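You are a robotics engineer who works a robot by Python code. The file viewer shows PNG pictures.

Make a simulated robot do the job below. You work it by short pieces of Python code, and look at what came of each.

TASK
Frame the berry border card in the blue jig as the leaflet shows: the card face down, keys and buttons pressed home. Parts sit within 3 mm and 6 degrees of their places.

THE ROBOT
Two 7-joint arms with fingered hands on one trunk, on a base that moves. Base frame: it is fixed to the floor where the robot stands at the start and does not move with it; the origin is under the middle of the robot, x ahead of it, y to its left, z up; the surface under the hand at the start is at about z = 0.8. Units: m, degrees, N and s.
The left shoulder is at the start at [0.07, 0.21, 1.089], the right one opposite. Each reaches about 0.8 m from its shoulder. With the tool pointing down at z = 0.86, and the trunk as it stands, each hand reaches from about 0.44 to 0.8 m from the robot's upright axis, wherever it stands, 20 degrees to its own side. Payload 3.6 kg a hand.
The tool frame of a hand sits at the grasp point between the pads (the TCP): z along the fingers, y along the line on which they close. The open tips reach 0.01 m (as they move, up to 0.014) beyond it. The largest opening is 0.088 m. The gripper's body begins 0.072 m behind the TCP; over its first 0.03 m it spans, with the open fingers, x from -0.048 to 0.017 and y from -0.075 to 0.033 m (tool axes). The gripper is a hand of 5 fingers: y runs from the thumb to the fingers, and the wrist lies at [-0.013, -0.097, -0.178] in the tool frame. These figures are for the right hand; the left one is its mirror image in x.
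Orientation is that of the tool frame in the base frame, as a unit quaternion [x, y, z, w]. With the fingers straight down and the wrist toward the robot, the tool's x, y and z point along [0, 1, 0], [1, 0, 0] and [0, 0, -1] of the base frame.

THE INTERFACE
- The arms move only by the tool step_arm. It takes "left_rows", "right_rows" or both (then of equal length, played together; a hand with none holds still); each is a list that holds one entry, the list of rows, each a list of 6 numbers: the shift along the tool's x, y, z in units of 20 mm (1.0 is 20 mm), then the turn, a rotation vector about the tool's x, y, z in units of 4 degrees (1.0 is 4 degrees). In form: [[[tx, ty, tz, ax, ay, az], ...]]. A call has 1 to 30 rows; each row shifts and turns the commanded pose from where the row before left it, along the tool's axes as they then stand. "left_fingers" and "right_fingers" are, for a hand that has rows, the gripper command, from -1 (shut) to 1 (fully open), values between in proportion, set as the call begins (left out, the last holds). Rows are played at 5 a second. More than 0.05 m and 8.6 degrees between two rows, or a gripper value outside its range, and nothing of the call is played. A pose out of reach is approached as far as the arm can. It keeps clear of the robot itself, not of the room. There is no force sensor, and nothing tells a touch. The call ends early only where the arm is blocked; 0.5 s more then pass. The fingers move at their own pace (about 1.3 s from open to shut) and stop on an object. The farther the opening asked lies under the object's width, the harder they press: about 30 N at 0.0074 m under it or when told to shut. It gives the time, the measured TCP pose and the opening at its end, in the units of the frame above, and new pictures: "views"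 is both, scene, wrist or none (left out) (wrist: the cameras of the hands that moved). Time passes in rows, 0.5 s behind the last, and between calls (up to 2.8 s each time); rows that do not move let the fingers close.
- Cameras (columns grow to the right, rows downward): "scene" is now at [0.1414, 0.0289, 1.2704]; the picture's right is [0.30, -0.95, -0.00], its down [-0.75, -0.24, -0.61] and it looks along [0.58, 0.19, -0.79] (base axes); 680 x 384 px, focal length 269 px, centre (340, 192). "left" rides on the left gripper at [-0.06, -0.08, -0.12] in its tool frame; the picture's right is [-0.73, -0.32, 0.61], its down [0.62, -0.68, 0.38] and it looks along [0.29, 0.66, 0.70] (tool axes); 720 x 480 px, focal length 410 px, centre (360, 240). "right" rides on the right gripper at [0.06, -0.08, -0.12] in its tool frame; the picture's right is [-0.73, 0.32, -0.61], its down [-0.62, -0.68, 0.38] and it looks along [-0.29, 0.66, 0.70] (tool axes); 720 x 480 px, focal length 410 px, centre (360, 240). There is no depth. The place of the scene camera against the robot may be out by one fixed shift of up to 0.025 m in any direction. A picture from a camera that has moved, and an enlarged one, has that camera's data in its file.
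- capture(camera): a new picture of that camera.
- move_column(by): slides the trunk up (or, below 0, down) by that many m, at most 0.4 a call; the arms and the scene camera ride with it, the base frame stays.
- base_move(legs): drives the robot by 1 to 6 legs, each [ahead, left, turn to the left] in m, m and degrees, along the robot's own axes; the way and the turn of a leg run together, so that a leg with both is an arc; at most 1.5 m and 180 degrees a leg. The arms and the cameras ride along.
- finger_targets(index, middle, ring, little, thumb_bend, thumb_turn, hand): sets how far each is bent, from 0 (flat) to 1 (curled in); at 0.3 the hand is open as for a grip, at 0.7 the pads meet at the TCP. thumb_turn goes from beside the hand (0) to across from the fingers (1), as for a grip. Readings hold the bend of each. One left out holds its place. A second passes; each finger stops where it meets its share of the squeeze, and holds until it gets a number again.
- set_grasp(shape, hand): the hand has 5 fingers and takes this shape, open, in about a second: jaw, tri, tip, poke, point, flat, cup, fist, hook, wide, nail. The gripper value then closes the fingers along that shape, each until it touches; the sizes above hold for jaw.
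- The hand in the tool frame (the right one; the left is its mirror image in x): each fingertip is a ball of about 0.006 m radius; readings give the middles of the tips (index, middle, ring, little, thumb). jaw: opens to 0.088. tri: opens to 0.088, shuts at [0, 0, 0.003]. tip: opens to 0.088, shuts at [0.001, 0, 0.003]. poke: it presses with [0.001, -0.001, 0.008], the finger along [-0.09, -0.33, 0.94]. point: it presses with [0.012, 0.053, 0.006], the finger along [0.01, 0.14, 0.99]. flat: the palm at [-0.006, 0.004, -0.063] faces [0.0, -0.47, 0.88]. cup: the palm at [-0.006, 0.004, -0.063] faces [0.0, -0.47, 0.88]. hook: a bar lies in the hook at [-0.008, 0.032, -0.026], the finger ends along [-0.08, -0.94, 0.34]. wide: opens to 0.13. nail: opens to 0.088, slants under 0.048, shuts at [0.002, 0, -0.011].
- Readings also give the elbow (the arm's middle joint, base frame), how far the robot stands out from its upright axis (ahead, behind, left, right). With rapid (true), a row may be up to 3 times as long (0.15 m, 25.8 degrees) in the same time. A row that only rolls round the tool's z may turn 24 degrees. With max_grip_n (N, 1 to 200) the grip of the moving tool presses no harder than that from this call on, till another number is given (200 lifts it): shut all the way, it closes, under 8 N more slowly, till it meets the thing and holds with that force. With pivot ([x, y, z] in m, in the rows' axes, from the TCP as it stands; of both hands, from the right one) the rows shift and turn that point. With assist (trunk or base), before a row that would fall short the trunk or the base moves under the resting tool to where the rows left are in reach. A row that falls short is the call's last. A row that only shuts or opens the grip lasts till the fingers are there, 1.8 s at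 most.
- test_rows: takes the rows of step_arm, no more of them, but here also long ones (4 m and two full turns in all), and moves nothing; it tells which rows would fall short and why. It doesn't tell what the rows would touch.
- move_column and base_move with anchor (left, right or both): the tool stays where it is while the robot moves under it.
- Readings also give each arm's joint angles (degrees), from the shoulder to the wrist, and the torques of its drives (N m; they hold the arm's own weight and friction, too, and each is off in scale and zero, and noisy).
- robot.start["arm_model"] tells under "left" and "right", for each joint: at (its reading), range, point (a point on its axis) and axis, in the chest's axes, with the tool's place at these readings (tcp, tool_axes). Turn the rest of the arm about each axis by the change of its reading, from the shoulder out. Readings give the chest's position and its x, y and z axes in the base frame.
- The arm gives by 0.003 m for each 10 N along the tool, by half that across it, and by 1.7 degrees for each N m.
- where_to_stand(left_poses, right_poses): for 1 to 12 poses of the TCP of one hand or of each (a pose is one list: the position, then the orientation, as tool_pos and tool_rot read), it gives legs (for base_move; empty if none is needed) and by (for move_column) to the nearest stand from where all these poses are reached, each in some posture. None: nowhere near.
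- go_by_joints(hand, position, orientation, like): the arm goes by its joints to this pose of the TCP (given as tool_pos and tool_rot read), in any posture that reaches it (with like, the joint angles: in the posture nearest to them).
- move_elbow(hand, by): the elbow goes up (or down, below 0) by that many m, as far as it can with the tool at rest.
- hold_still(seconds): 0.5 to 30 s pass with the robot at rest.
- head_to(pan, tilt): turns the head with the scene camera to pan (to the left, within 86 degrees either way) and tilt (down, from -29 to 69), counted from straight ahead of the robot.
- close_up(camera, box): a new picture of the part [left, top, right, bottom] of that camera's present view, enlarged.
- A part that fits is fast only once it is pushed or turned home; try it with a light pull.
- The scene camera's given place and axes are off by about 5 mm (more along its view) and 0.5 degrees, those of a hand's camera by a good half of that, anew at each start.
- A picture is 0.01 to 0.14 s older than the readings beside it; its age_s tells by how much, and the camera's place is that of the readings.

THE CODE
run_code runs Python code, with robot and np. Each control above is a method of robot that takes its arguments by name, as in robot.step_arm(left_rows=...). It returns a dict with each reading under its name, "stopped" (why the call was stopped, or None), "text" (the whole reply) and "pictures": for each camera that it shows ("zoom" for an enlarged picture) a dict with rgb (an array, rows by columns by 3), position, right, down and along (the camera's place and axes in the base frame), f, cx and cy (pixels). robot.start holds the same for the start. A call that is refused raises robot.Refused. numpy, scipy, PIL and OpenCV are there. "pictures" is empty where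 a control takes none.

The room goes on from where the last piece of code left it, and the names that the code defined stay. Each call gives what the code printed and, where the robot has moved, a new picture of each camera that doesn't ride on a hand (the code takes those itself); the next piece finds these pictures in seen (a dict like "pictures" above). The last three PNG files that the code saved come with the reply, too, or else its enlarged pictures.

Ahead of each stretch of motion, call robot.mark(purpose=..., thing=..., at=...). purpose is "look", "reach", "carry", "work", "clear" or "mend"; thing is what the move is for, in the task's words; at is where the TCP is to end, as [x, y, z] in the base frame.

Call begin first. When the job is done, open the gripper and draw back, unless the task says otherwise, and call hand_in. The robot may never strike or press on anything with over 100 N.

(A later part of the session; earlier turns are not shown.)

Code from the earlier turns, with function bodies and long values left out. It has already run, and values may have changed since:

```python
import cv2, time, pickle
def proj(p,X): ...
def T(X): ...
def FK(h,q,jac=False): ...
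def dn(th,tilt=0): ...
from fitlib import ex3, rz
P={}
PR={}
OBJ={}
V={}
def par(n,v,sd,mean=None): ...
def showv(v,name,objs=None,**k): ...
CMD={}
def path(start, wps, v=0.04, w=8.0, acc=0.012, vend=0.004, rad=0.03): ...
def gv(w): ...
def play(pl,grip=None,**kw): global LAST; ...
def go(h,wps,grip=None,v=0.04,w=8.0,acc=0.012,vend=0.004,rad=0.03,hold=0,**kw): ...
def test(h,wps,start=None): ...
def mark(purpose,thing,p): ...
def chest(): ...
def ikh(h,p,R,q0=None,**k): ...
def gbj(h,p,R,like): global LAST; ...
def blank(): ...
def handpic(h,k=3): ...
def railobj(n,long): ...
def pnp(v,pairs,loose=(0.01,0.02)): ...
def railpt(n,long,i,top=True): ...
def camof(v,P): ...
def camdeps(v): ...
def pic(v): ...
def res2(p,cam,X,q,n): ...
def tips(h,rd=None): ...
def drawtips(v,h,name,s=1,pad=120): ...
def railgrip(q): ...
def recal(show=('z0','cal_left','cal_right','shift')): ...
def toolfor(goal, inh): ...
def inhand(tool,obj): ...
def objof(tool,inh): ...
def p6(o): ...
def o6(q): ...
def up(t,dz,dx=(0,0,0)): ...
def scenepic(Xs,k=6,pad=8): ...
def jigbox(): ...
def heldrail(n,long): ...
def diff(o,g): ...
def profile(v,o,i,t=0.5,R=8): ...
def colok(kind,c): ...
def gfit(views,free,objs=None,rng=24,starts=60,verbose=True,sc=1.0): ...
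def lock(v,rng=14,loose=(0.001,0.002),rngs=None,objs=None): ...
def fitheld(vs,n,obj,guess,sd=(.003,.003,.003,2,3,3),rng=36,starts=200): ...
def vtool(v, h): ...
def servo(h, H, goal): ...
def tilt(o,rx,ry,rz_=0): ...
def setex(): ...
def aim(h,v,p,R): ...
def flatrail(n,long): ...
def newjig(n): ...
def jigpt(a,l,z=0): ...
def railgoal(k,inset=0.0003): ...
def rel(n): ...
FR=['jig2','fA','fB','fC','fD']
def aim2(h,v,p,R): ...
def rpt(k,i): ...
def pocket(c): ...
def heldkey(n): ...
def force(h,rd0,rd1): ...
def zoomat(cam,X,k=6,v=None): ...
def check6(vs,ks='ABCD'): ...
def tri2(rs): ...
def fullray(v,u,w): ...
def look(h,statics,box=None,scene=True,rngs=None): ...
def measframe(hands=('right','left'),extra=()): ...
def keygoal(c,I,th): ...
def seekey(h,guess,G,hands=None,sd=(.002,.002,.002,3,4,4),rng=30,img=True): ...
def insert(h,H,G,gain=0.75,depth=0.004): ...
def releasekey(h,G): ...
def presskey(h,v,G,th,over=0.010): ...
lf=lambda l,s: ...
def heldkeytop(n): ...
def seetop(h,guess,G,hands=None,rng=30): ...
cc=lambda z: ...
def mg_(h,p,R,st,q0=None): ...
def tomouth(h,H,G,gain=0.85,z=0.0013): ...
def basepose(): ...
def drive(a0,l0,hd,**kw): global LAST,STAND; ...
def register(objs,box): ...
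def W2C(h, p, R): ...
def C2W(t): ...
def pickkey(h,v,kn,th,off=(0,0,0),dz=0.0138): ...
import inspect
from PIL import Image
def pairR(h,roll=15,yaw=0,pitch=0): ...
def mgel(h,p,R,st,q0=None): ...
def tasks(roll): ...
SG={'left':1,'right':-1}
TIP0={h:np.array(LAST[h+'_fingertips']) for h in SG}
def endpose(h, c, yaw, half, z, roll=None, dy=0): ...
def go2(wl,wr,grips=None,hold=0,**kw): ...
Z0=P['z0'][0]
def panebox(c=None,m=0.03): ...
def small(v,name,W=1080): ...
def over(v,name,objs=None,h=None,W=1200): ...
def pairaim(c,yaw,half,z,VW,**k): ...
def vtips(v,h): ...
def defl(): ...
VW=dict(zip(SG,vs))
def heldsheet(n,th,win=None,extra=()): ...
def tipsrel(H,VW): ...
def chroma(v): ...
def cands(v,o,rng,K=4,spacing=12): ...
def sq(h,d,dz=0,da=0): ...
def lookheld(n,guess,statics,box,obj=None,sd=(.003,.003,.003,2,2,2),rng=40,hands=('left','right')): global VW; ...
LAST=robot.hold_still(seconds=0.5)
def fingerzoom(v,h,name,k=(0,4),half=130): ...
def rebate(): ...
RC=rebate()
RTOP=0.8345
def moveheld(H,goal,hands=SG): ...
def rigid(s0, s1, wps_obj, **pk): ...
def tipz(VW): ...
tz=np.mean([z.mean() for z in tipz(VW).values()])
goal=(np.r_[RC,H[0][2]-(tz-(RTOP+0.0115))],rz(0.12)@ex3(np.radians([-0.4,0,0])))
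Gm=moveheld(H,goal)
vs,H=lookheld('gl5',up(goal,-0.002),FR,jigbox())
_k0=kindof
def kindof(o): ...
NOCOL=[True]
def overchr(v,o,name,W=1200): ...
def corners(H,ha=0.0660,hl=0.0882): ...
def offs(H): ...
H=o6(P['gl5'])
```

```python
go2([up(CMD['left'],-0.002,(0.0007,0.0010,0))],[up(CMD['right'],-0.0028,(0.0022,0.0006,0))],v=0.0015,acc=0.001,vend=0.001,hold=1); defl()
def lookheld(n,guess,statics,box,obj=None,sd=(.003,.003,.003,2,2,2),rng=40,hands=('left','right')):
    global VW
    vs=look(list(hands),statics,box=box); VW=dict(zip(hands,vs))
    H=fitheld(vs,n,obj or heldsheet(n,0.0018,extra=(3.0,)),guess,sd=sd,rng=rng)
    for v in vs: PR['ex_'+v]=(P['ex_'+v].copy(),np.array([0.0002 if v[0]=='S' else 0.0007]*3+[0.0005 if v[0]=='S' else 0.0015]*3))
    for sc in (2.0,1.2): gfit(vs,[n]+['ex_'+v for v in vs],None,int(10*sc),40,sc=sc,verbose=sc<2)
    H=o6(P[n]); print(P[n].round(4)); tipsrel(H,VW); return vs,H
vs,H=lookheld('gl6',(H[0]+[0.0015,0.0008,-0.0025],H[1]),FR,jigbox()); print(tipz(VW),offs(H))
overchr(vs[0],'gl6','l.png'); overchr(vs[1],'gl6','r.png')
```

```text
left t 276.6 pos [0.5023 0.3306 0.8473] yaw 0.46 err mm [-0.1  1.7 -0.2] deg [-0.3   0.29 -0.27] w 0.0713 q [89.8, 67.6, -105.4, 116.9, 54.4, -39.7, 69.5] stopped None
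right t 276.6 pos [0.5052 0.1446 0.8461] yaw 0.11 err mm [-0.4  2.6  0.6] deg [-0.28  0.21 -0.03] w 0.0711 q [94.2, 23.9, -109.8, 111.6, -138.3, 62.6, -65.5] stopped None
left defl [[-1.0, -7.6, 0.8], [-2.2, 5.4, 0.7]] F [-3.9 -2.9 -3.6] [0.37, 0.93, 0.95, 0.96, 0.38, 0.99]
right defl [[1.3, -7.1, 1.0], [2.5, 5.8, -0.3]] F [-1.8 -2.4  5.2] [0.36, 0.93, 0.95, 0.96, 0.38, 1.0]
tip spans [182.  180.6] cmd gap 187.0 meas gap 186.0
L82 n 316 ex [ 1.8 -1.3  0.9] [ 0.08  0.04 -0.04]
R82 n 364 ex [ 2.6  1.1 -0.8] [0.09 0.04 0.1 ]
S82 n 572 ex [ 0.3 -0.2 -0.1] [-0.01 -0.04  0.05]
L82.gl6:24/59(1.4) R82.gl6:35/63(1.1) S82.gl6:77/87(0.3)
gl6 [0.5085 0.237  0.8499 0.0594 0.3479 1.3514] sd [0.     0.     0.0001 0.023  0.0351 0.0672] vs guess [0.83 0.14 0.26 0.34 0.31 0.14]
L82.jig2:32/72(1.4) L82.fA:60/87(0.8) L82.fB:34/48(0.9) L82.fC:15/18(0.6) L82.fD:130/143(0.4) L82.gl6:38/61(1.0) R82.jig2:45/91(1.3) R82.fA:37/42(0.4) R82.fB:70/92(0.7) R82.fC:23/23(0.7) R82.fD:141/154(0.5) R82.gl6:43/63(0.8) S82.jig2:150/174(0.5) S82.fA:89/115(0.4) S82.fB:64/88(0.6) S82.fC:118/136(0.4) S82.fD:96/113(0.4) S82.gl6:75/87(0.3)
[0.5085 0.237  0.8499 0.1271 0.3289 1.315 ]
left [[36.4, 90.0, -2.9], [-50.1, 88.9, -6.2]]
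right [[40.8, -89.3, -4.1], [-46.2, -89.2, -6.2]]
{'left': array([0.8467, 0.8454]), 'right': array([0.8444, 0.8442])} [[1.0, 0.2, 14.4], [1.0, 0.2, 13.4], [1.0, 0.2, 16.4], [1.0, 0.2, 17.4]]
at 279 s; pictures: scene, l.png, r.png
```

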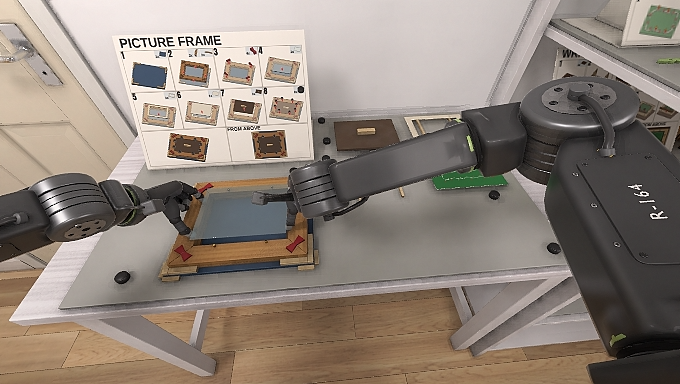

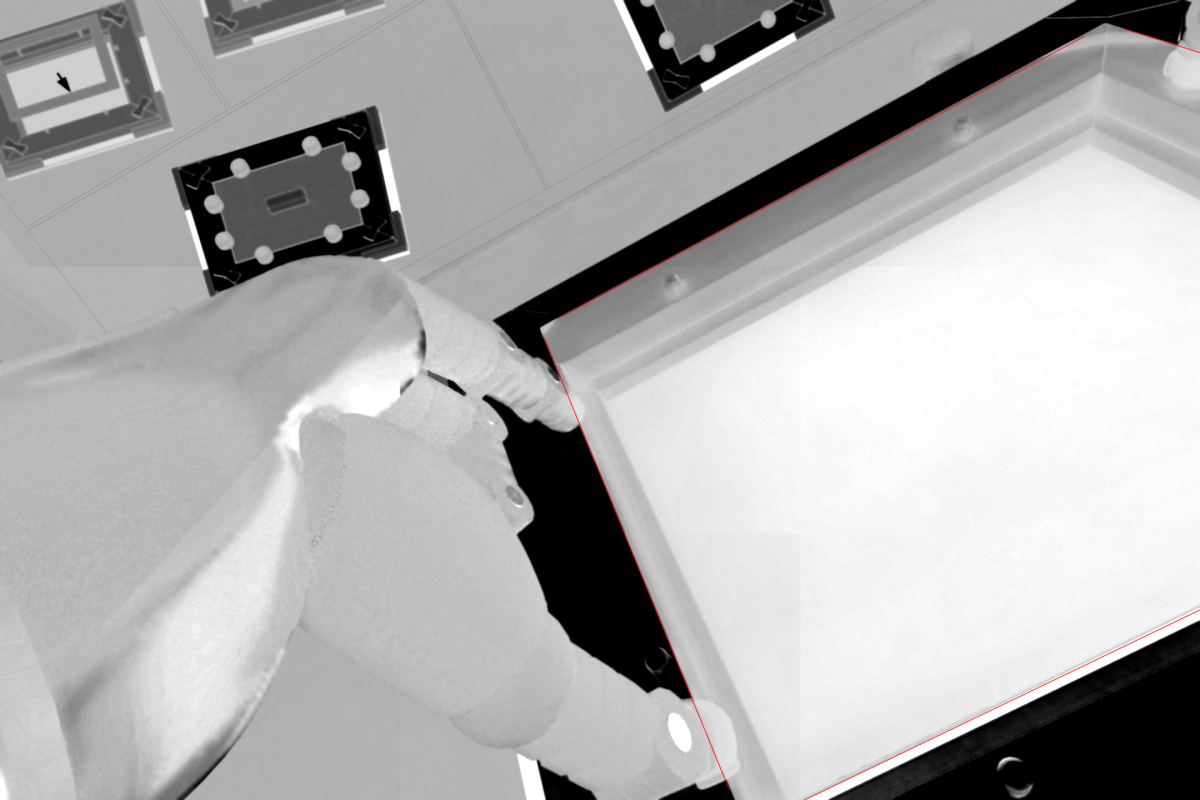

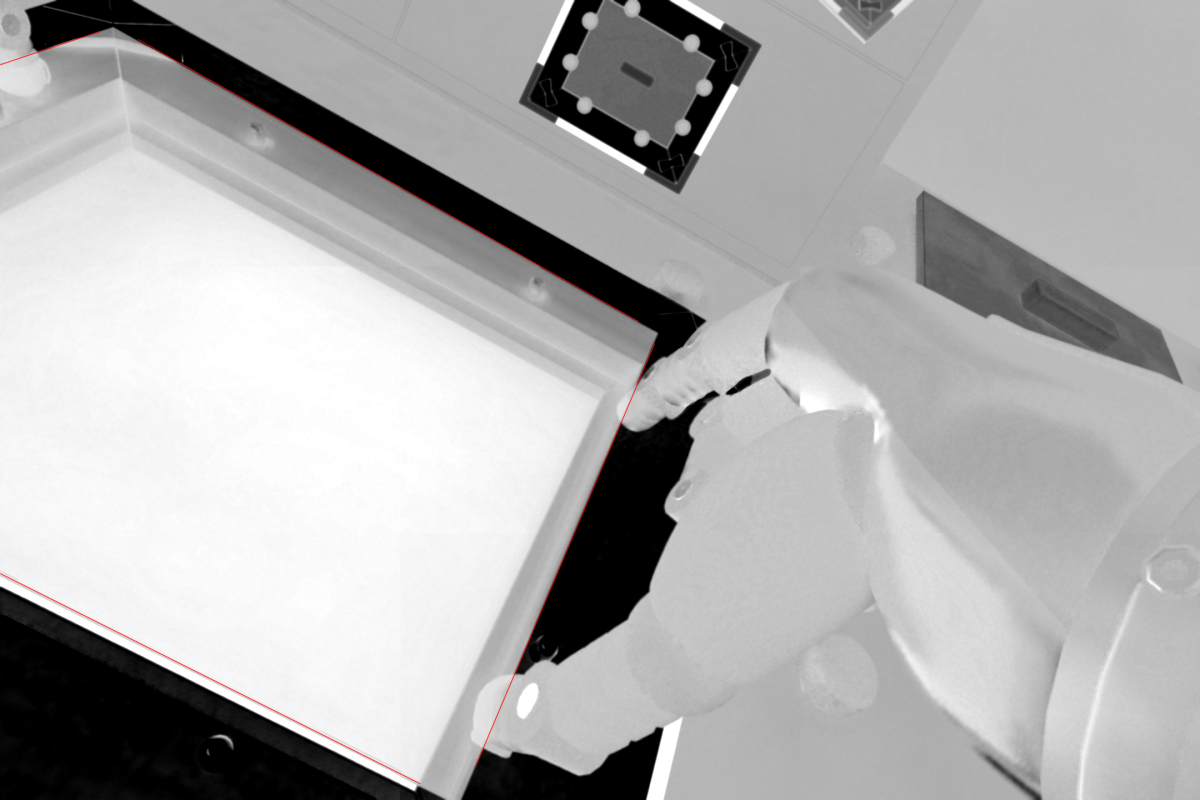

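```python
pl={h:[up(CMD[h],dz,(-0.0003,SG[h]*(d+(0.0007 if h=='left' else 0)),0)) for d,dz in((0.002,0),(0.005,0),(0.009,0.001),(0.012,0.002),(0.012,0.002))] for h in SG}
play(pl); defl()
vs,H=lookheld('gl7',(np.r_[RC,RTOP-0.0118],rz(0.12)),FR,jigbox(),sd=(.002,.002,.003,1,2,2)); print(offs(H))
small(vs[0],'l.png'); small(vs[1],'r.png'); small(vs[2],'s.png')
```

```text
left t 283.9 pos [0.5019 0.3412 0.8496] yaw 0.46 err mm [-0.2 -0.3  0.1] deg [-0.3   0.29 -0.27] w 0.0773 q [90.1, 69.2, -105.4, 116.5, 56.6, -38.9, 66.5] stopped None
right t 283.9 pos [0.5047 0.1301 0.8493] yaw -0.15 err mm [-0.6  0.1  1.8] deg [-0.21  0.16 -0.29] w 0.0837 q [94.6, 26.4, -110.0, 113.2, -138.5, 62.2, -66.0] stopped None
left defl [[-0.9, 0.9, -1.0], [-0.1, 0.9, -0.3]] F [-1.5 -0.7 -5.1] [0.31, 0.93, 0.95, 0.96, 0.34, 0.97]
right defl [[0.1, -0.4, 0.0], [0.1, 0.5, 0.1]] F [-2.9 -7.1  6.3] [0.3, 0.93, 0.95, 0.96, 0.29, 0.97]
tip spans [209.5 210. ] cmd gap 211.7 meas gap 211.2
L83 n 344 ex [ 1.8 -0.5  0.1] [-0.03  0.08 -0.06]
R83 n 349 ex [2.1 1.8 0.6] [0.08 0.1  0.05]
S83 n 628 ex [ 0.3 -0.2 -0.3] [-0.01 -0.04  0.07]
L83.gl7:59/59(0.1) R83.gl7:61/61(0.1) S83.gl7:81/86(0.2)
gl7 [0.5055 0.2374 0.8287 0.572  0.012  5.2748] sd [0.     0.     0.0001 0.0222 0.0367 0.0673] vs guess [-2.02  0.61  6.02  0.45  0.01  5.27]
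L83.jig2:35/84(1.5) L83.fA:82/99(0.2) L83.fB:24/36(0.9) L83.fC:18/18(0.7) L83.fD:134/144(0.4) L83.gl7:59/59(0.1) R83.jig2:38/80(1.4) R83.fA:30/35(0.4) R83.fB:93/108(0.5) R83.fC:18/20(0.6) R83.fD:129/140(0.3) R83.gl7:60/60(0.1) S83.jig2:149/179(0.6) S83.fA:95/119(0.2) S83.fB:97/115(0.4) S83.fC:111/137(0.5) S83.fD:108/124(0.4) S83.gl7:81/86(0.2)
[0.5055 0.2374 0.8287 0.5762 0.0069 5.2633]
left [[45.9, 101.1, 25.8], [-52.9, 102.4, 13.8]]
right [[46.3, -105.7, 25.2], [-52.1, -105.0, 13.8]]
[[-3.0, 1.1, -11.8], [-1.6, 1.1, -11.9], [-1.0, 0.1, 0.2], [-2.4, 0.1, 0.3]]
at 286 s; pictures: scene, l.png, r.png, s.png
```

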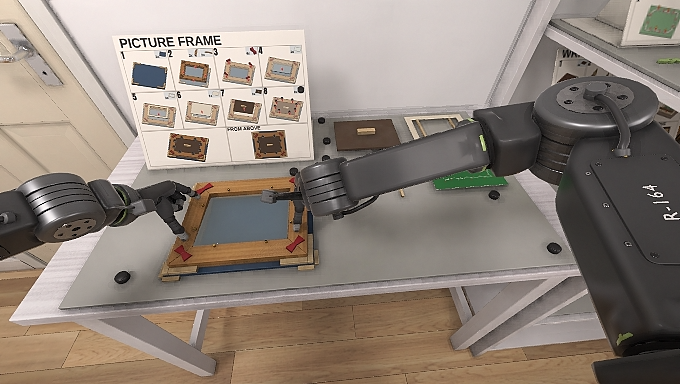

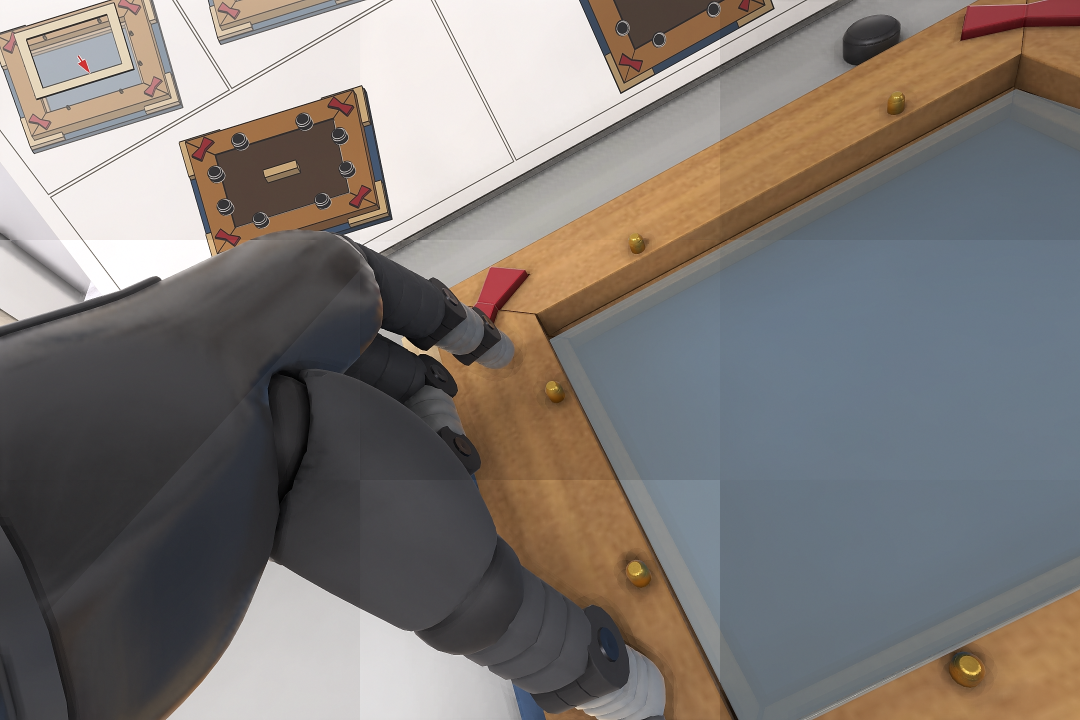

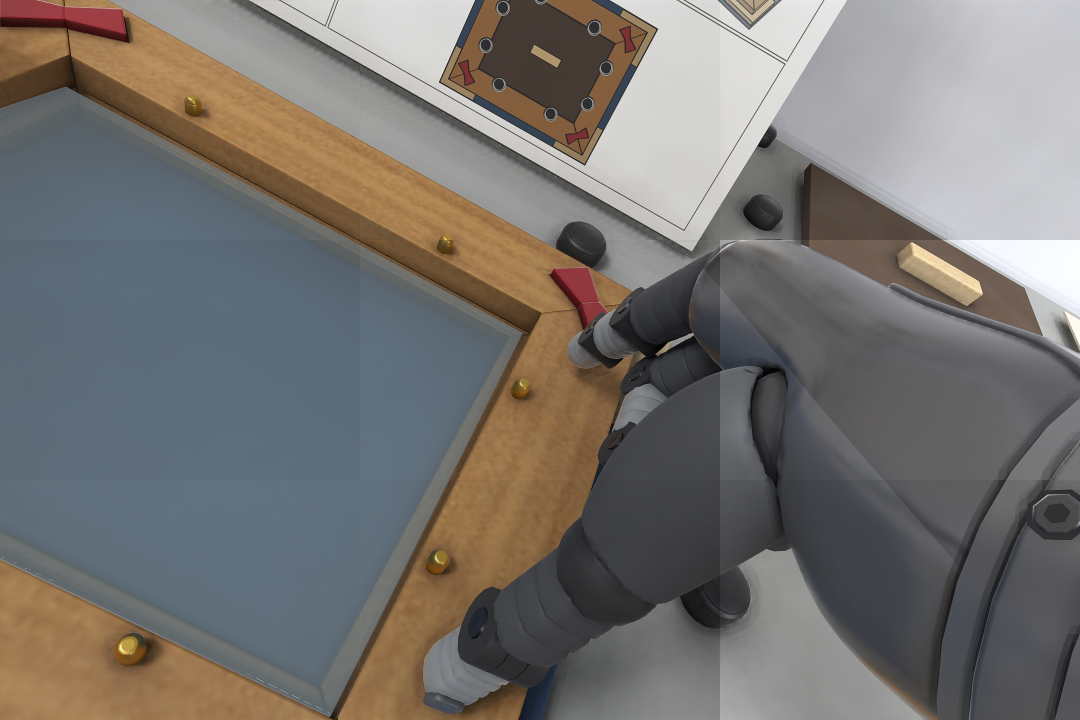

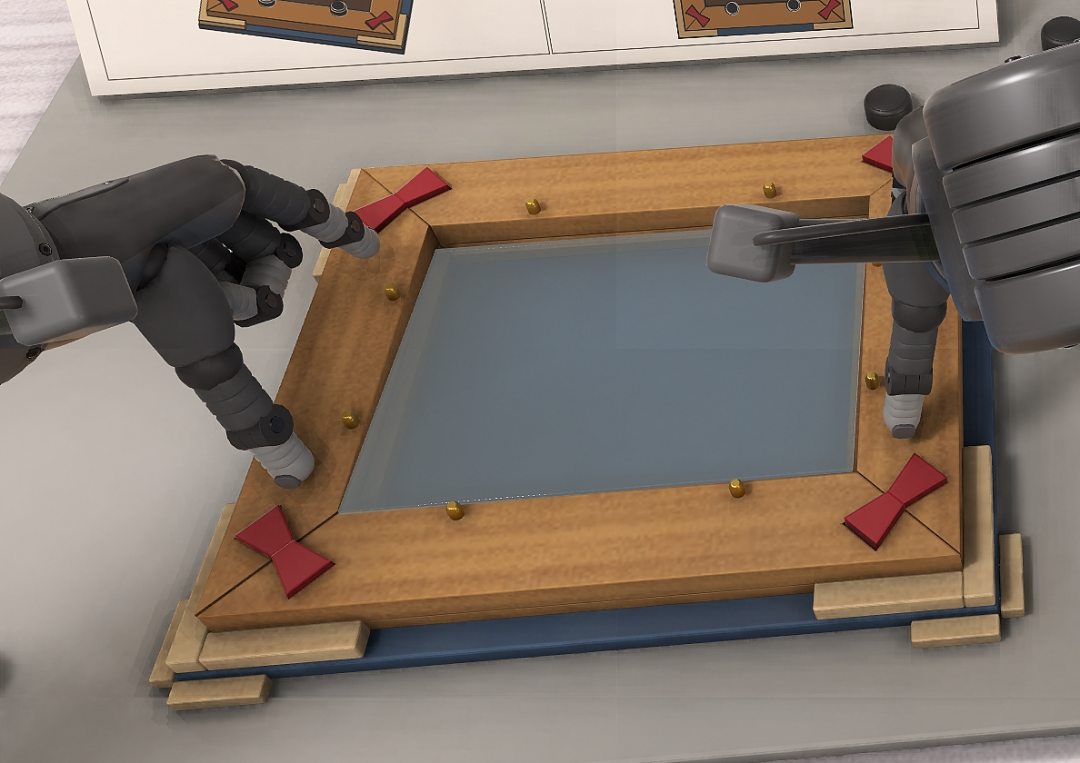

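```python
def tipto(h,i,X,R=None,v=None):
    # command that takes fingertip i (free position) to X, using the offset seen in the last hand picture
    R=CMD[h][1] if R is None else R; v=v or VW[h]
    return CMD[h][0]+(np.array(X)-R@TIP0[h][i])-vtool(v,h)[0],R
X=np.r_[RC+[-0.053,0.058],RTOP+0.0048]
mark('work','clear pane',tipto('left',4,X)[0])
wl=[tipto('left',4,X+[0,0.012,0.012]),tipto('left',4,X+[0,0,0.006])+(0.008,),tipto('left',4,X)+(0.002,),tipto('left',4,X+[0.006,0,-0.0003])+(0.0015,)]
a=path(CMD['left'],wl,v=0.012,acc=0.004,vend=0.001,rad=0.004); b=path(CMD['right'],[up(CMD['right'],0.06,(0.02,-0.04,0))],v=0.012,acc=0.004)
play({'left':a+[a[-1]],'right':b})
vs,H=lookheld('gl8',(np.r_[RC,RTOP-0.0118],rz(0.12)),FR,jigbox(),sd=(.002,.002,.003,1,2,2)); print(offs(H))
small(vs[0],'l.png'); small(vs[2],'s.png')
```

```text
left t 289.5 pos [0.5095 0.2963 0.8435] yaw 0.42 err mm [-0.9 -1.2  1.6] deg [-0.19  0.52 -0.3 ] w 0.0821 q [89.2, 61.7, -105.5, 116.4, 50.3, -42.1, 76.6] stopped None
right t 289.5 pos [0.525  0.0902 0.9087] yaw -0.06 err mm [-0.3  0.3  1.2] deg [-0.12  0.21 -0.19] w 0.0837 q [102.6, 34.3, -108.3, 115.0, -127.9, 59.5, -75.5] stopped None
L84 n 290 ex [ 3.4 -0.8 -0.3] [0.13 0.07 0.04]
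R84 n 298 ex [1.6 2.  0.3] [ 0.03  0.04 -0.01]
S84 n 629 ex [ 0.4  0.  -0.3] [-0.02 -0.03  0.06]
L84.gl8:40/40(0.3) R84.gl8:45/45(0.2) S84.gl8:83/88(0.2)
gl8 [0.5058 0.2372 0.8287 0.5004 0.0602 5.1787] sd [0.     0.     0.0001 0.0515 0.052  0.0658] vs guess [-1.76  0.35  6.04  0.38  0.06  5.18]
L84.jig2:32/84(1.6) L84.fA:19/27(0.6) L84.fB:58/65(0.6) L84.fC:11/11(0.3) L84.fD:109/147(0.8) L84.gl8:40/40(0.2) R84.jig2:83/93(0.5) R84.fB:88/93(0.5) R84.fC:0/3(1.6) R84.fD:114/127(0.2) R84.gl8:45/45(0.2) S84.jig2:157/180(0.5) S84.fA:57/95(0.6) S84.fB:125/131(0.4) S84.fC:114/137(0.4) S84.fD:110/128(0.4) S84.gl8:83/88(0.2)
[0.5058 0.2371 0.8287 0.5007 0.0632 5.1665]
left [[54.8, 56.6, 19.9], [-45.9, 57.3, 8.0]]
right [[60.6, -145.2, 85.6], [-37.8, -144.8, 74.4]]
[[-2.6, 0.8, -11.6], [-1.4, 0.8, -11.8], [-0.9, -0.1, 0.1], [-2.1, -0.1, 0.3]]
at 290 s; pictures: scene, l.png, s.png
```

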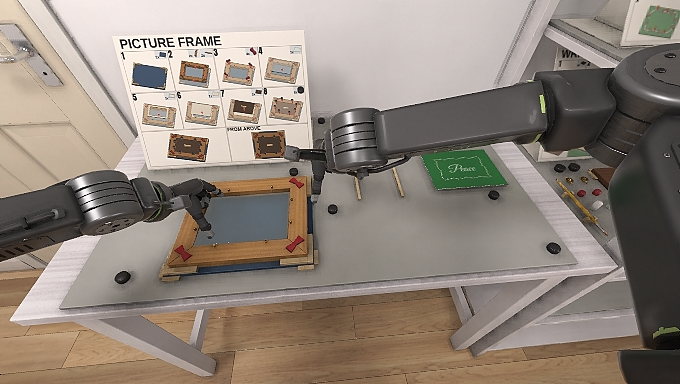

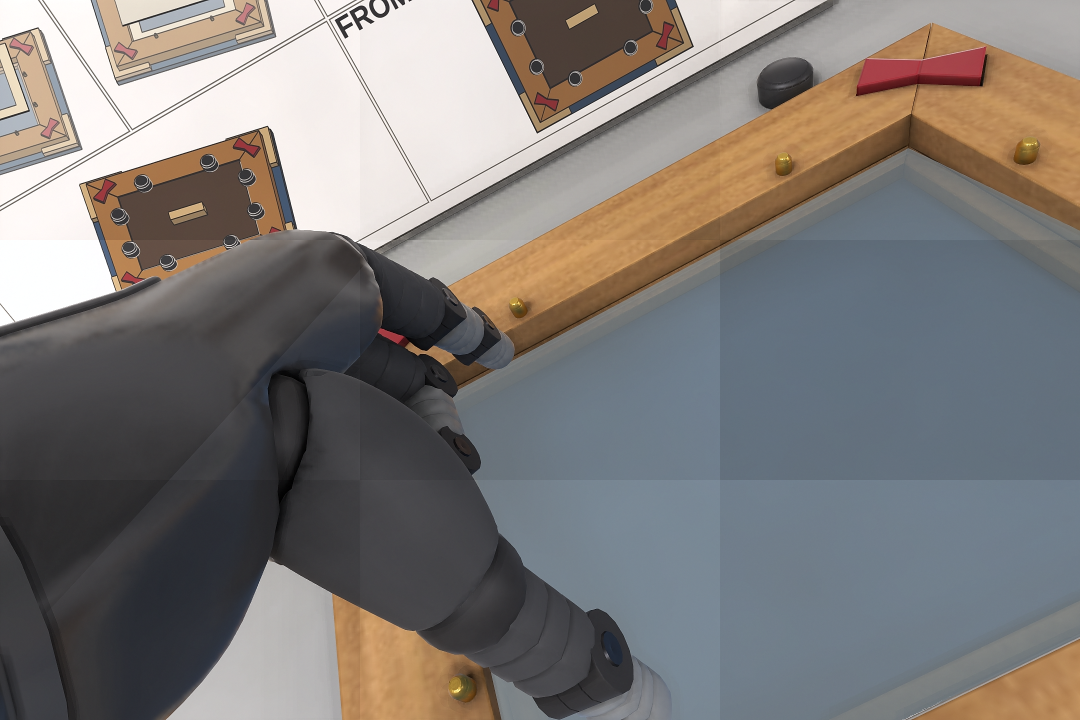

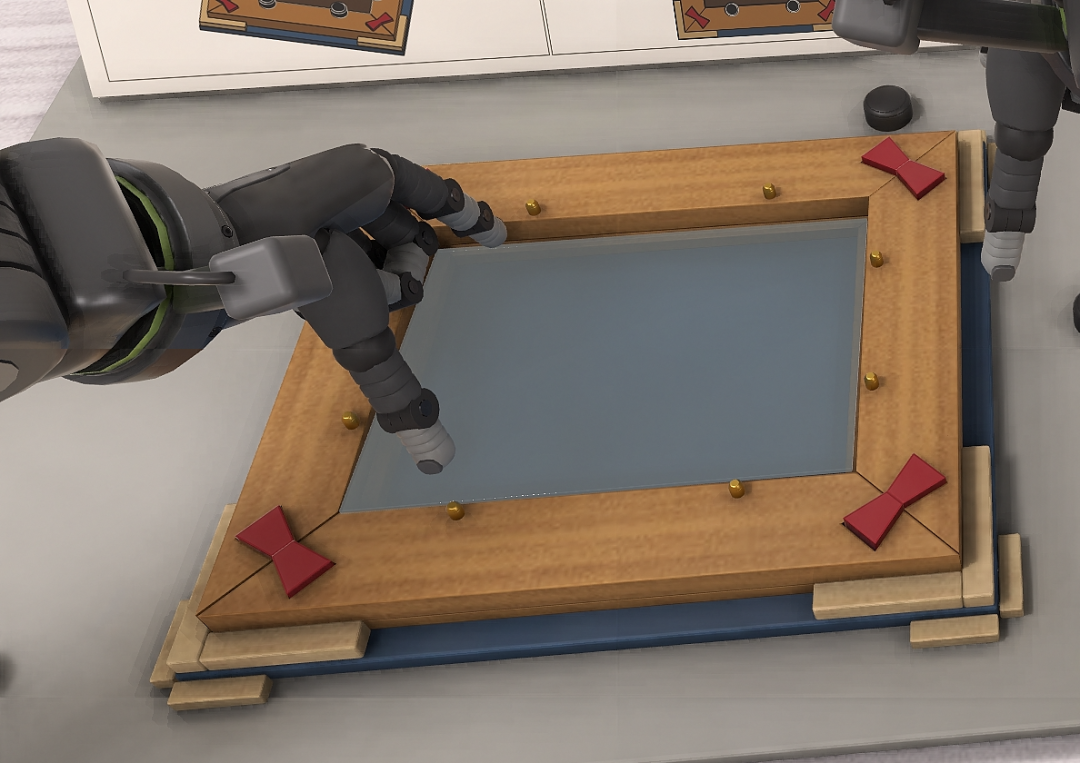

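```python
go('left',[up(CMD['left'],-0.0035),up(CMD['left'],-0.0042,(0.006,0,0))],v=0.0015,acc=0.001,vend=0.001,rad=0.001,hold=1)
vs,H=lookheld('gl9',(np.r_[RC,RTOP-0.0118],rz(0.12)),FR,jigbox(),sd=(.002,.002,.003,1,2,2)); print(offs(H))
small(vs[0],'l.png'); small(vs[2],'s.png')
```

```text
left t 291.4 pos [0.5163 0.2976 0.8381] yaw 0.50 err mm [-0.1  0.1  0.4] deg [-0.24  0.04 -0.23] w 0.0825 q [88.4, 60.9, -105.4, 114.9, 49.5, -41.3, 76.7] stopped None
L85 n 289 ex [ 2.9 -0.6  0.4] [ 0.13 -0.03 -0.05]
R85 n 303 ex [ 1.7  1.9 -0. ] [0.05 0.02 0.01]
S85 n 634 ex [ 0.3 -0.1 -0.2] [-0.02 -0.03  0.06]
L85.gl9:35/37(0.1) R85.gl9:43/44(0.3) S85.gl9:59/62(0.3)
gl9 [ 0.5071  0.2374  0.8226  0.1084  0.1095 -0.3205] sd [0.     0.     0.0001 0.0601 0.0582 0.1263] vs guess [-0.45  0.61 -0.11 -0.01  0.11 -0.32]
L85.jig2:34/81(1.4) L85.fA:19/32(0.9) L85.fB:53/61(0.5) L85.fC:4/5(0.4) L85.fD:113/151(0.6) L85.gl9:27/30(0.3) R85.jig2:83/95(0.4) R85.fB:87/93(0.5) R85.fC:2/3(1.2) R85.fD:109/127(0.3) R85.gl9:45/46(0.3) S85.jig2:147/175(0.5) S85.fA:77/109(0.4) S85.fB:126/133(0.3) S85.fC:113/135(0.4) S85.fD:109/123(0.4) S85.gl9:68/76(0.2)
[0.5077 0.2368 0.8273 0.7235 0.7615 4.3043]
left [[60.3, 58.2, 16.1], [-38.8, 60.2, 5.2]]
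right [[59.7, -143.9, 87.7], [-38.8, -143.2, 77.8]]
[[-1.0, 0.7, -11.0], [0.8, 0.7, -13.3], [1.2, -0.7, -3.4], [-0.6, -0.7, -1.1]]
at 291 s; pictures: scene, l.png, s.png
```

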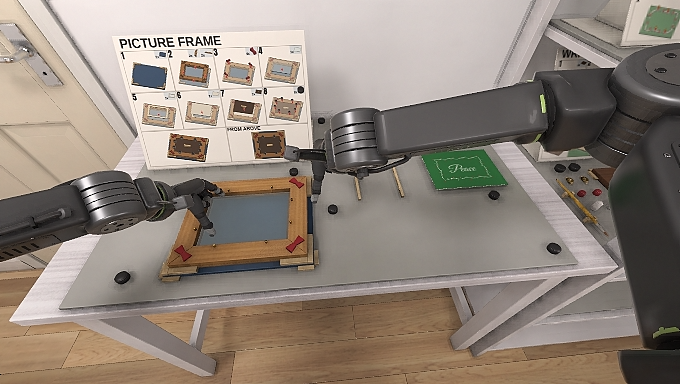

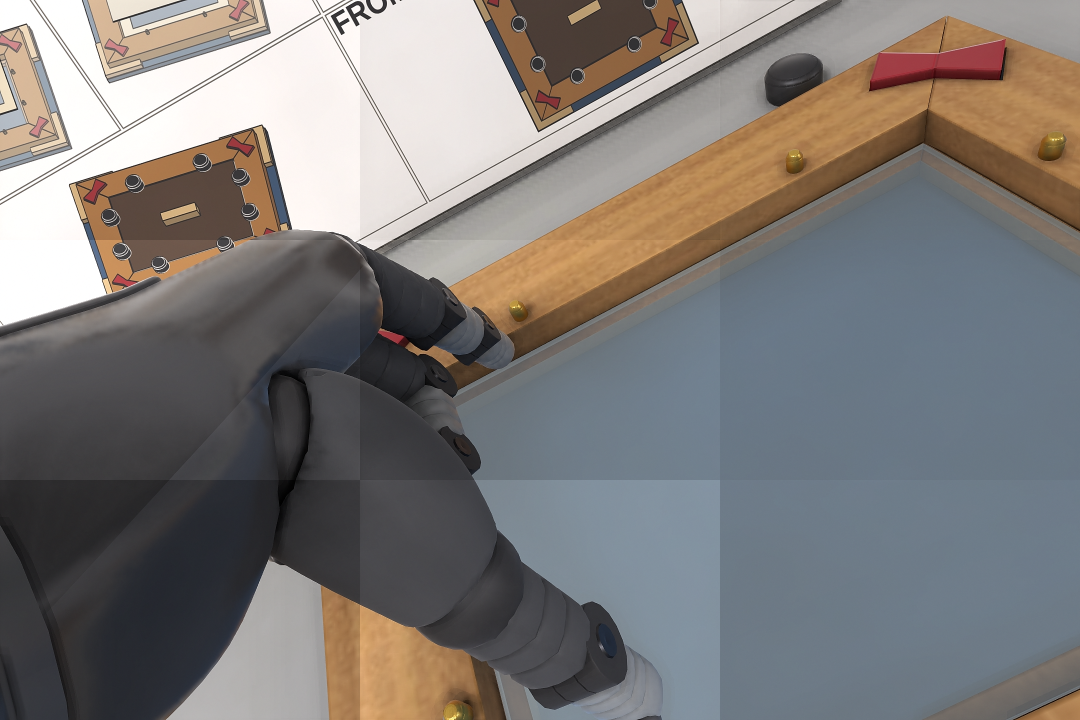

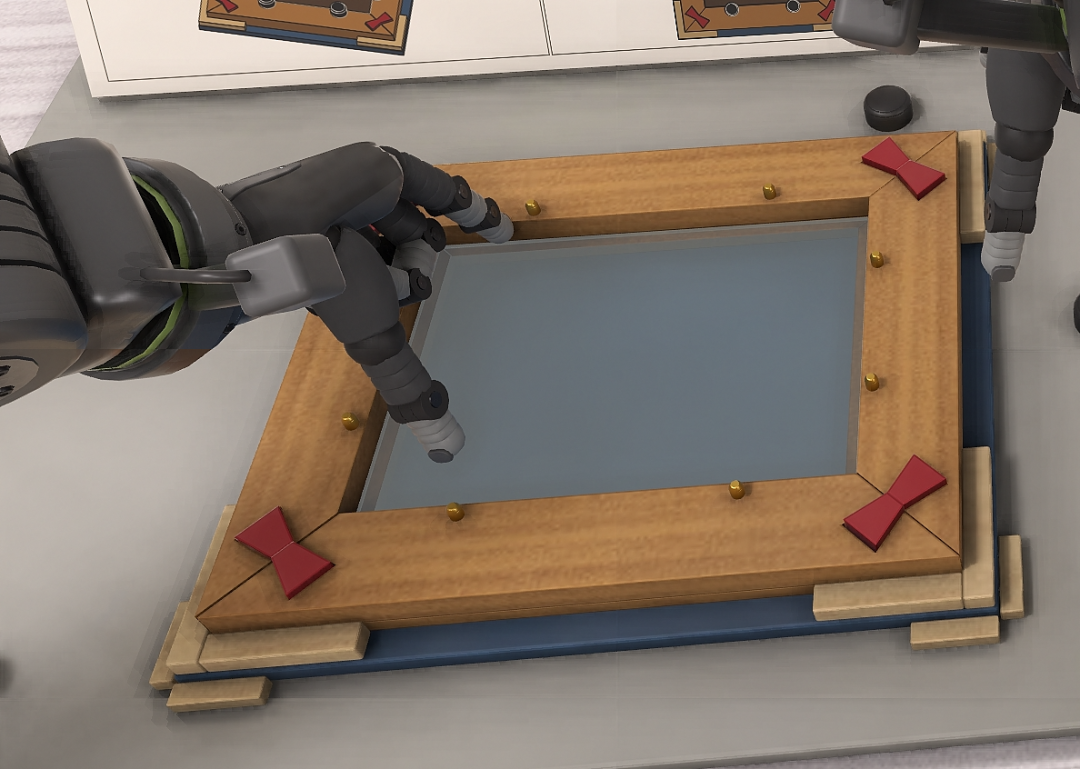

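```python
NOCOL[0]=False
par('gl9',[0.5071,0.2374,0.8226,0.11,0,0],(.001,.001,.001,.3,.3,.3)); gfit(vs,['gl9'],['gl9'],12,30); print(P['gl9'].round(4))
q=LAST['right_joint angles']; p_,R_,J,pt=FK('right',q,True); print('J7 axis in tool',(R_.T@J[3:,6]).round(3),'wrist',(R_.T@(pt[5]-p_)).round(3),[np.linalg.norm(pt[3]-pt[1]).round(3),np.linalg.norm(pt[5]-pt[3]).round(3)])
def pit(th,p): return rz(th)@ex3(np.radians([0,-p,0]))@dn(0)
print(pit(0,30).round(2))
for a0 in (0.0,0.03,0.06,0.09):
  for l0 in (0.03,0.09,0.15):
    row=[]
    for hd in (3,10,17):
        o=[mgel('right',p,R,(a0,l0,hd,0)) for p,R in(([0.7403,-0.279,0.819],pit(0,5)),([0.45,0.237,0.846],pit(0,0)))]
        row.append('hd%d %3d %3d el %.2f'%(hd,o[0][0],o[1][0],o[0][2][1]))
    print(a0,l0,' | '.join(row))
blank()
```

```text
L85.gl9:35/37(0.1) R85.gl9:43/44(0.3) S85.gl9:59/62(0.3)
[ 0.5071  0.2374  0.8226  0.1111  0.1089 -0.298 ]
J7 axis in tool [-0.     0.602  0.799] wrist [-0.013 -0.097 -0.178] [np.float64(0.308), np.float64(0.293)]
[[ 0.    0.87  0.5 ]
 [ 1.    0.    0.  ]
 [ 0.    0.5  -0.87]]
0.0 0.03 hd3  13   4 el -0.33 | hd10  21  10 el -0.35 | hd17  25  11 el -0.36
0.0 0.09 hd3  -8  12 el -0.27 | hd10   3  12 el -0.30 | hd17   7  12 el -0.31
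0.0 0.15 hd3 -50  14 el -0.19 | hd10 -31  12 el -0.23 | hd17 -22  11 el -0.24
0.03 0.03 hd3  25   2 el -0.36 | hd10  30   8 el -0.37 | hd17  32  10 el -0.38
0.03 0.09 hd3   9  11 el -0.31 | hd10  14  12 el -0.33 | hd17  16  11 el -0.33
0.03 0.15 hd3 -18  13 el -0.25 | hd10  -9  12 el -0.27 | hd17  -6  11 el -0.27
0.06 0.03 hd3  34   0 el -0.39 | hd10  36   6 el -0.40 | hd17  37  10 el -0.40
0.06 0.09 hd3  19   8 el -0.34 | hd10  22  11 el -0.35 | hd17  23  11 el -0.35
0.06 0.15 hd3   0  13 el -0.28 | hd10   2  12 el -0.29 | hd17   3  11 el -0.29
0.09 0.03 hd3  39  -2 el -0.41 | hd10  38   3 el -0.41 | hd17  37   8 el -0.41
0.09 0.09 hd3  26   6 el -0.36 | hd10  27  10 el -0.37 | hd17  28  11 el -0.37
0.09 0.15 hd3   7  12 el -0.31 | hd10   9  12 el -0.31 | hd17   9  11 el -0.31
at 291 s; pictures: none, as the robot has not moved
```

```python
PK=(np.array([0.45,0.42,0.935]),dn(-70))
mark('clear','clear pane',PK[0])
print(ikh('left',*PK)[1:3])
go('left',[up(CMD['left'],0.05),PK],v=0.035,w=8)
LAST=robot.set_grasp(shape='tri',hand='right')
mark('reach','cream mat',[0.7403,-0.279,0.819])
drive(0.035,0.07,9.0)
v=register(FR+['sb','sc','sm'],[list(x) for x in np.r_[jigbox(),[[0.87,-0.37,0.81],[0.55,-0.37,0.81]]]])
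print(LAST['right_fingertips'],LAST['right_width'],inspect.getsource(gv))
showv(v,'s.png')
```

```text
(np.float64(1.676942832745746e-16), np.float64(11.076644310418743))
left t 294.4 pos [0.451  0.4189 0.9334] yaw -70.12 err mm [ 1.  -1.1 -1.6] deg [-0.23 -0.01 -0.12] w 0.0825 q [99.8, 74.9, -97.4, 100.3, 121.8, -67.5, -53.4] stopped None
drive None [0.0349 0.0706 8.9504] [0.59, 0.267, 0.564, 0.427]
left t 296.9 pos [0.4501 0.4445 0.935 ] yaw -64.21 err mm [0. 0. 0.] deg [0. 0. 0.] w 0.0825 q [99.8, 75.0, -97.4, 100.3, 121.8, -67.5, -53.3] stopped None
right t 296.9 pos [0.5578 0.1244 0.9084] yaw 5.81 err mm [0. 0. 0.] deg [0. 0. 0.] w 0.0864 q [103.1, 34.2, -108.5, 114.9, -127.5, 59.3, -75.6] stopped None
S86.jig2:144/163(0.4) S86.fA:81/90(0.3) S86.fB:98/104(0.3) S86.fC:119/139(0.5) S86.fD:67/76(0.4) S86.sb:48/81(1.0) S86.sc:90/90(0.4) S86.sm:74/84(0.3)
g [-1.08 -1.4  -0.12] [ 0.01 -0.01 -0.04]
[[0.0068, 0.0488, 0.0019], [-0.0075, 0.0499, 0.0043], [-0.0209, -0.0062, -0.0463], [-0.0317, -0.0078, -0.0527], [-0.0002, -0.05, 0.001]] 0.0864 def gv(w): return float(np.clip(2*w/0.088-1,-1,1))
at 297 s; pictures: scene, s.png
```

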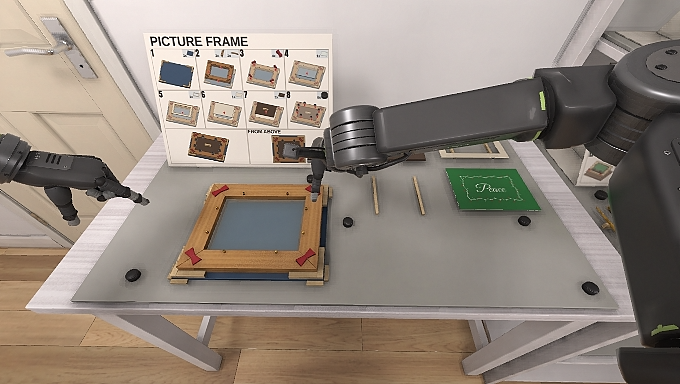

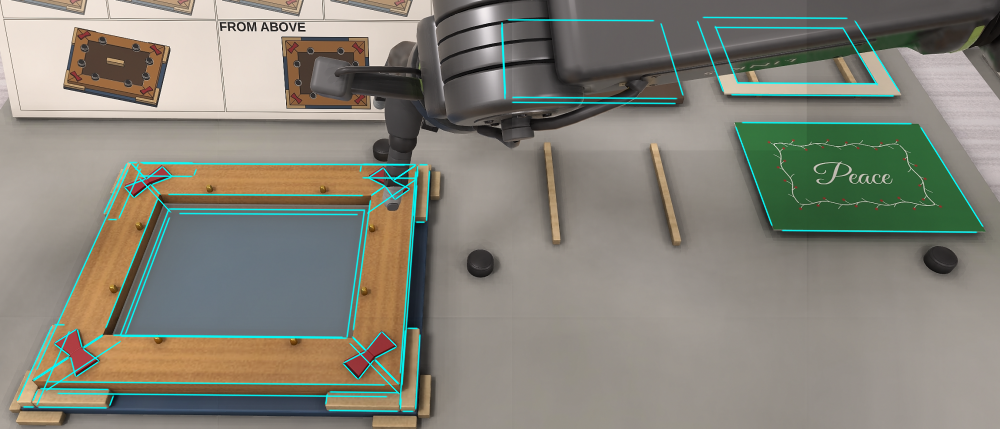

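```python
m=P['sm']; BW=P['sd'][0]-P['sd'][3]; print(BW)
GM=(np.r_[m[:2]+(rz(m[2])@[-(P['sd'][0]-BW/2),0,0])[:2],Z0+0.0098],pit(m[2],4))
wps=[(np.array([0.66,-0.15,0.90]),GM[1]),up(GM,0.05),up(GM,0.022)]
test('right',wps); print(ikh('right',*GM))
go('right',wps,grip=gv(0.034),v=0.04,rad=0.06,hold=1,max_grip_n=8)
print(LAST['right_elbow'],T(LAST['right_elbow']),LAST['right_fingertips'])
vs=look(['right'],['sm','sb','sc'],box=panebox(P['sm'])); VW={'right':vs[0]}
over(vs[0],'r.png',h='right'); showv(vs[1],'s.png')
print(((vtips(vs[0],'right')[[0,1,4]]-np.r_[GM[0][:2],Z0])*1000).round(1))
```

```text
0.016907501802003337
every row is in reach
right fingertips at the last pose, as now bent (base frame): [[0.832, -0.087, 0.842], [0.836, -0.102, 0.84], [0.781, -0.128, 0.886], [0.782, -0.138, 0.892], [0.737, -0.117, 0.836]]
(array([  82.599 ,   58.618 ,  -98.2747,   65.9488, -105.3094,   36.5828, -153.2445]), np.float64(3.2640491132455834e-16), np.float64(18.755461481812432), array([ 0.3526, -0.3429,  1.0625]))
right t 301.3 pos [ 0.742  -0.2801  0.8398] yaw 0.32 err mm [ 1.7 -0.8 -0.6] deg [0.19 0.06 0.22] w 0.0348 q [96.3, 57.9, -116.8, 67.5, -96.8, 32.9, -152.3] stopped None
[0.4252, -0.2548, 1.0989] [ 0.357  -0.3439  1.0989] [[0.0062, 0.0227, 0.0036], [-0.0081, 0.0227, 0.003], [-0.021, -0.0061, -0.0471], [-0.0317, -0.0078, -0.0527], [0.0005, -0.023, 0.0016]]
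R87 n 183 ex [1.5 1.1 0.1] [0.21 0.24 0.14]
S87 n 189 ex [-0.1  0.1  0.1] [-0.02  0.02  0.03]
[[ 24.3   5.7  28.4]
 [ 24.3  -8.6  28.9]
 [-21.4  -0.3  27.4]]
at 301 s; pictures: scene, r.png, s.png
```

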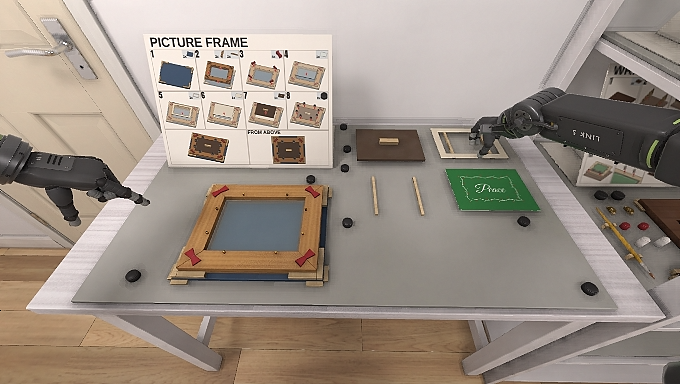

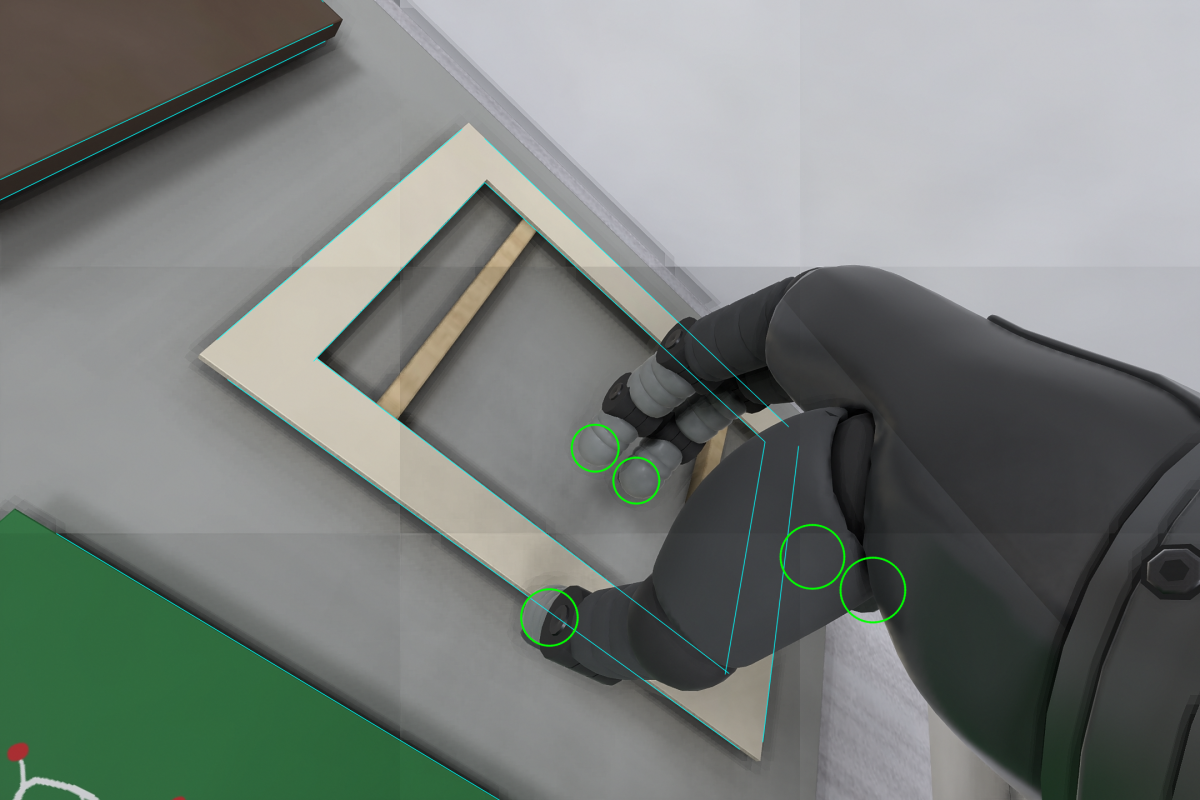

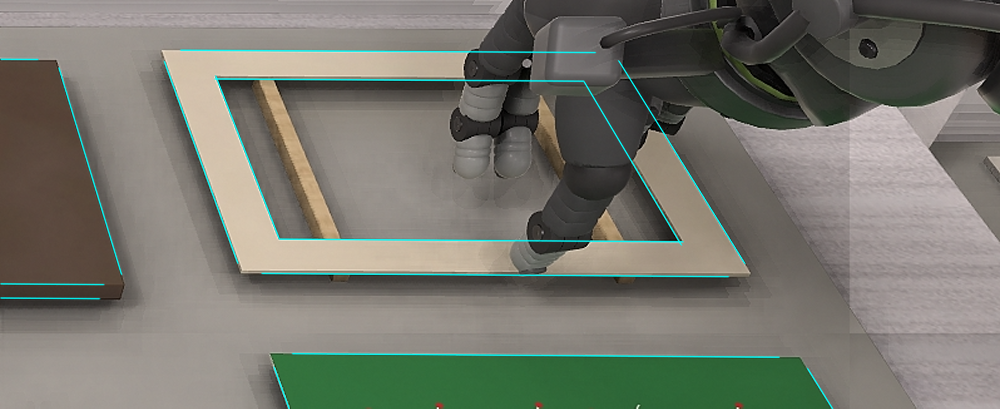

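```python
go('right',[up(CMD['right'],-0.0210,(-0.0013,0.0008,0))],v=0.008,acc=0.003,vend=0.002,hold=1)
vs=look(['right'],['sm','sb','sc'],box=panebox(P['sm'])); VW={'right':vs[0]}
over(vs[0],'r.png',h='right'); showv(vs[1],'s.png')
print(((vtips(vs[0],'right')[[0,1,4]]-np.r_[GM[0][:2],Z0])*1000).round(1))
```

```text
right t 302.5 pos [ 0.7399 -0.2776  0.8211] yaw 0.32 err mm [0.9 0.9 1.7] deg [0.19 0.06 0.22] w 0.0348 q [96.6, 56.8, -121.1, 67.3, -96.2, 29.5, -150.4] stopped None
R88 n 181 ex [2.1 1.6 0.1] [0.12 0.18 0.09]
S88 n 188 ex [-0.1  0.1  0.1] [-0.02  0.02  0.02]
[[ 22.8   8.5  10. ]
 [ 22.9  -5.8  10.5]
 [-22.9   2.5   8.9]]
at 302 s; pictures: scene, r.png, s.png
```

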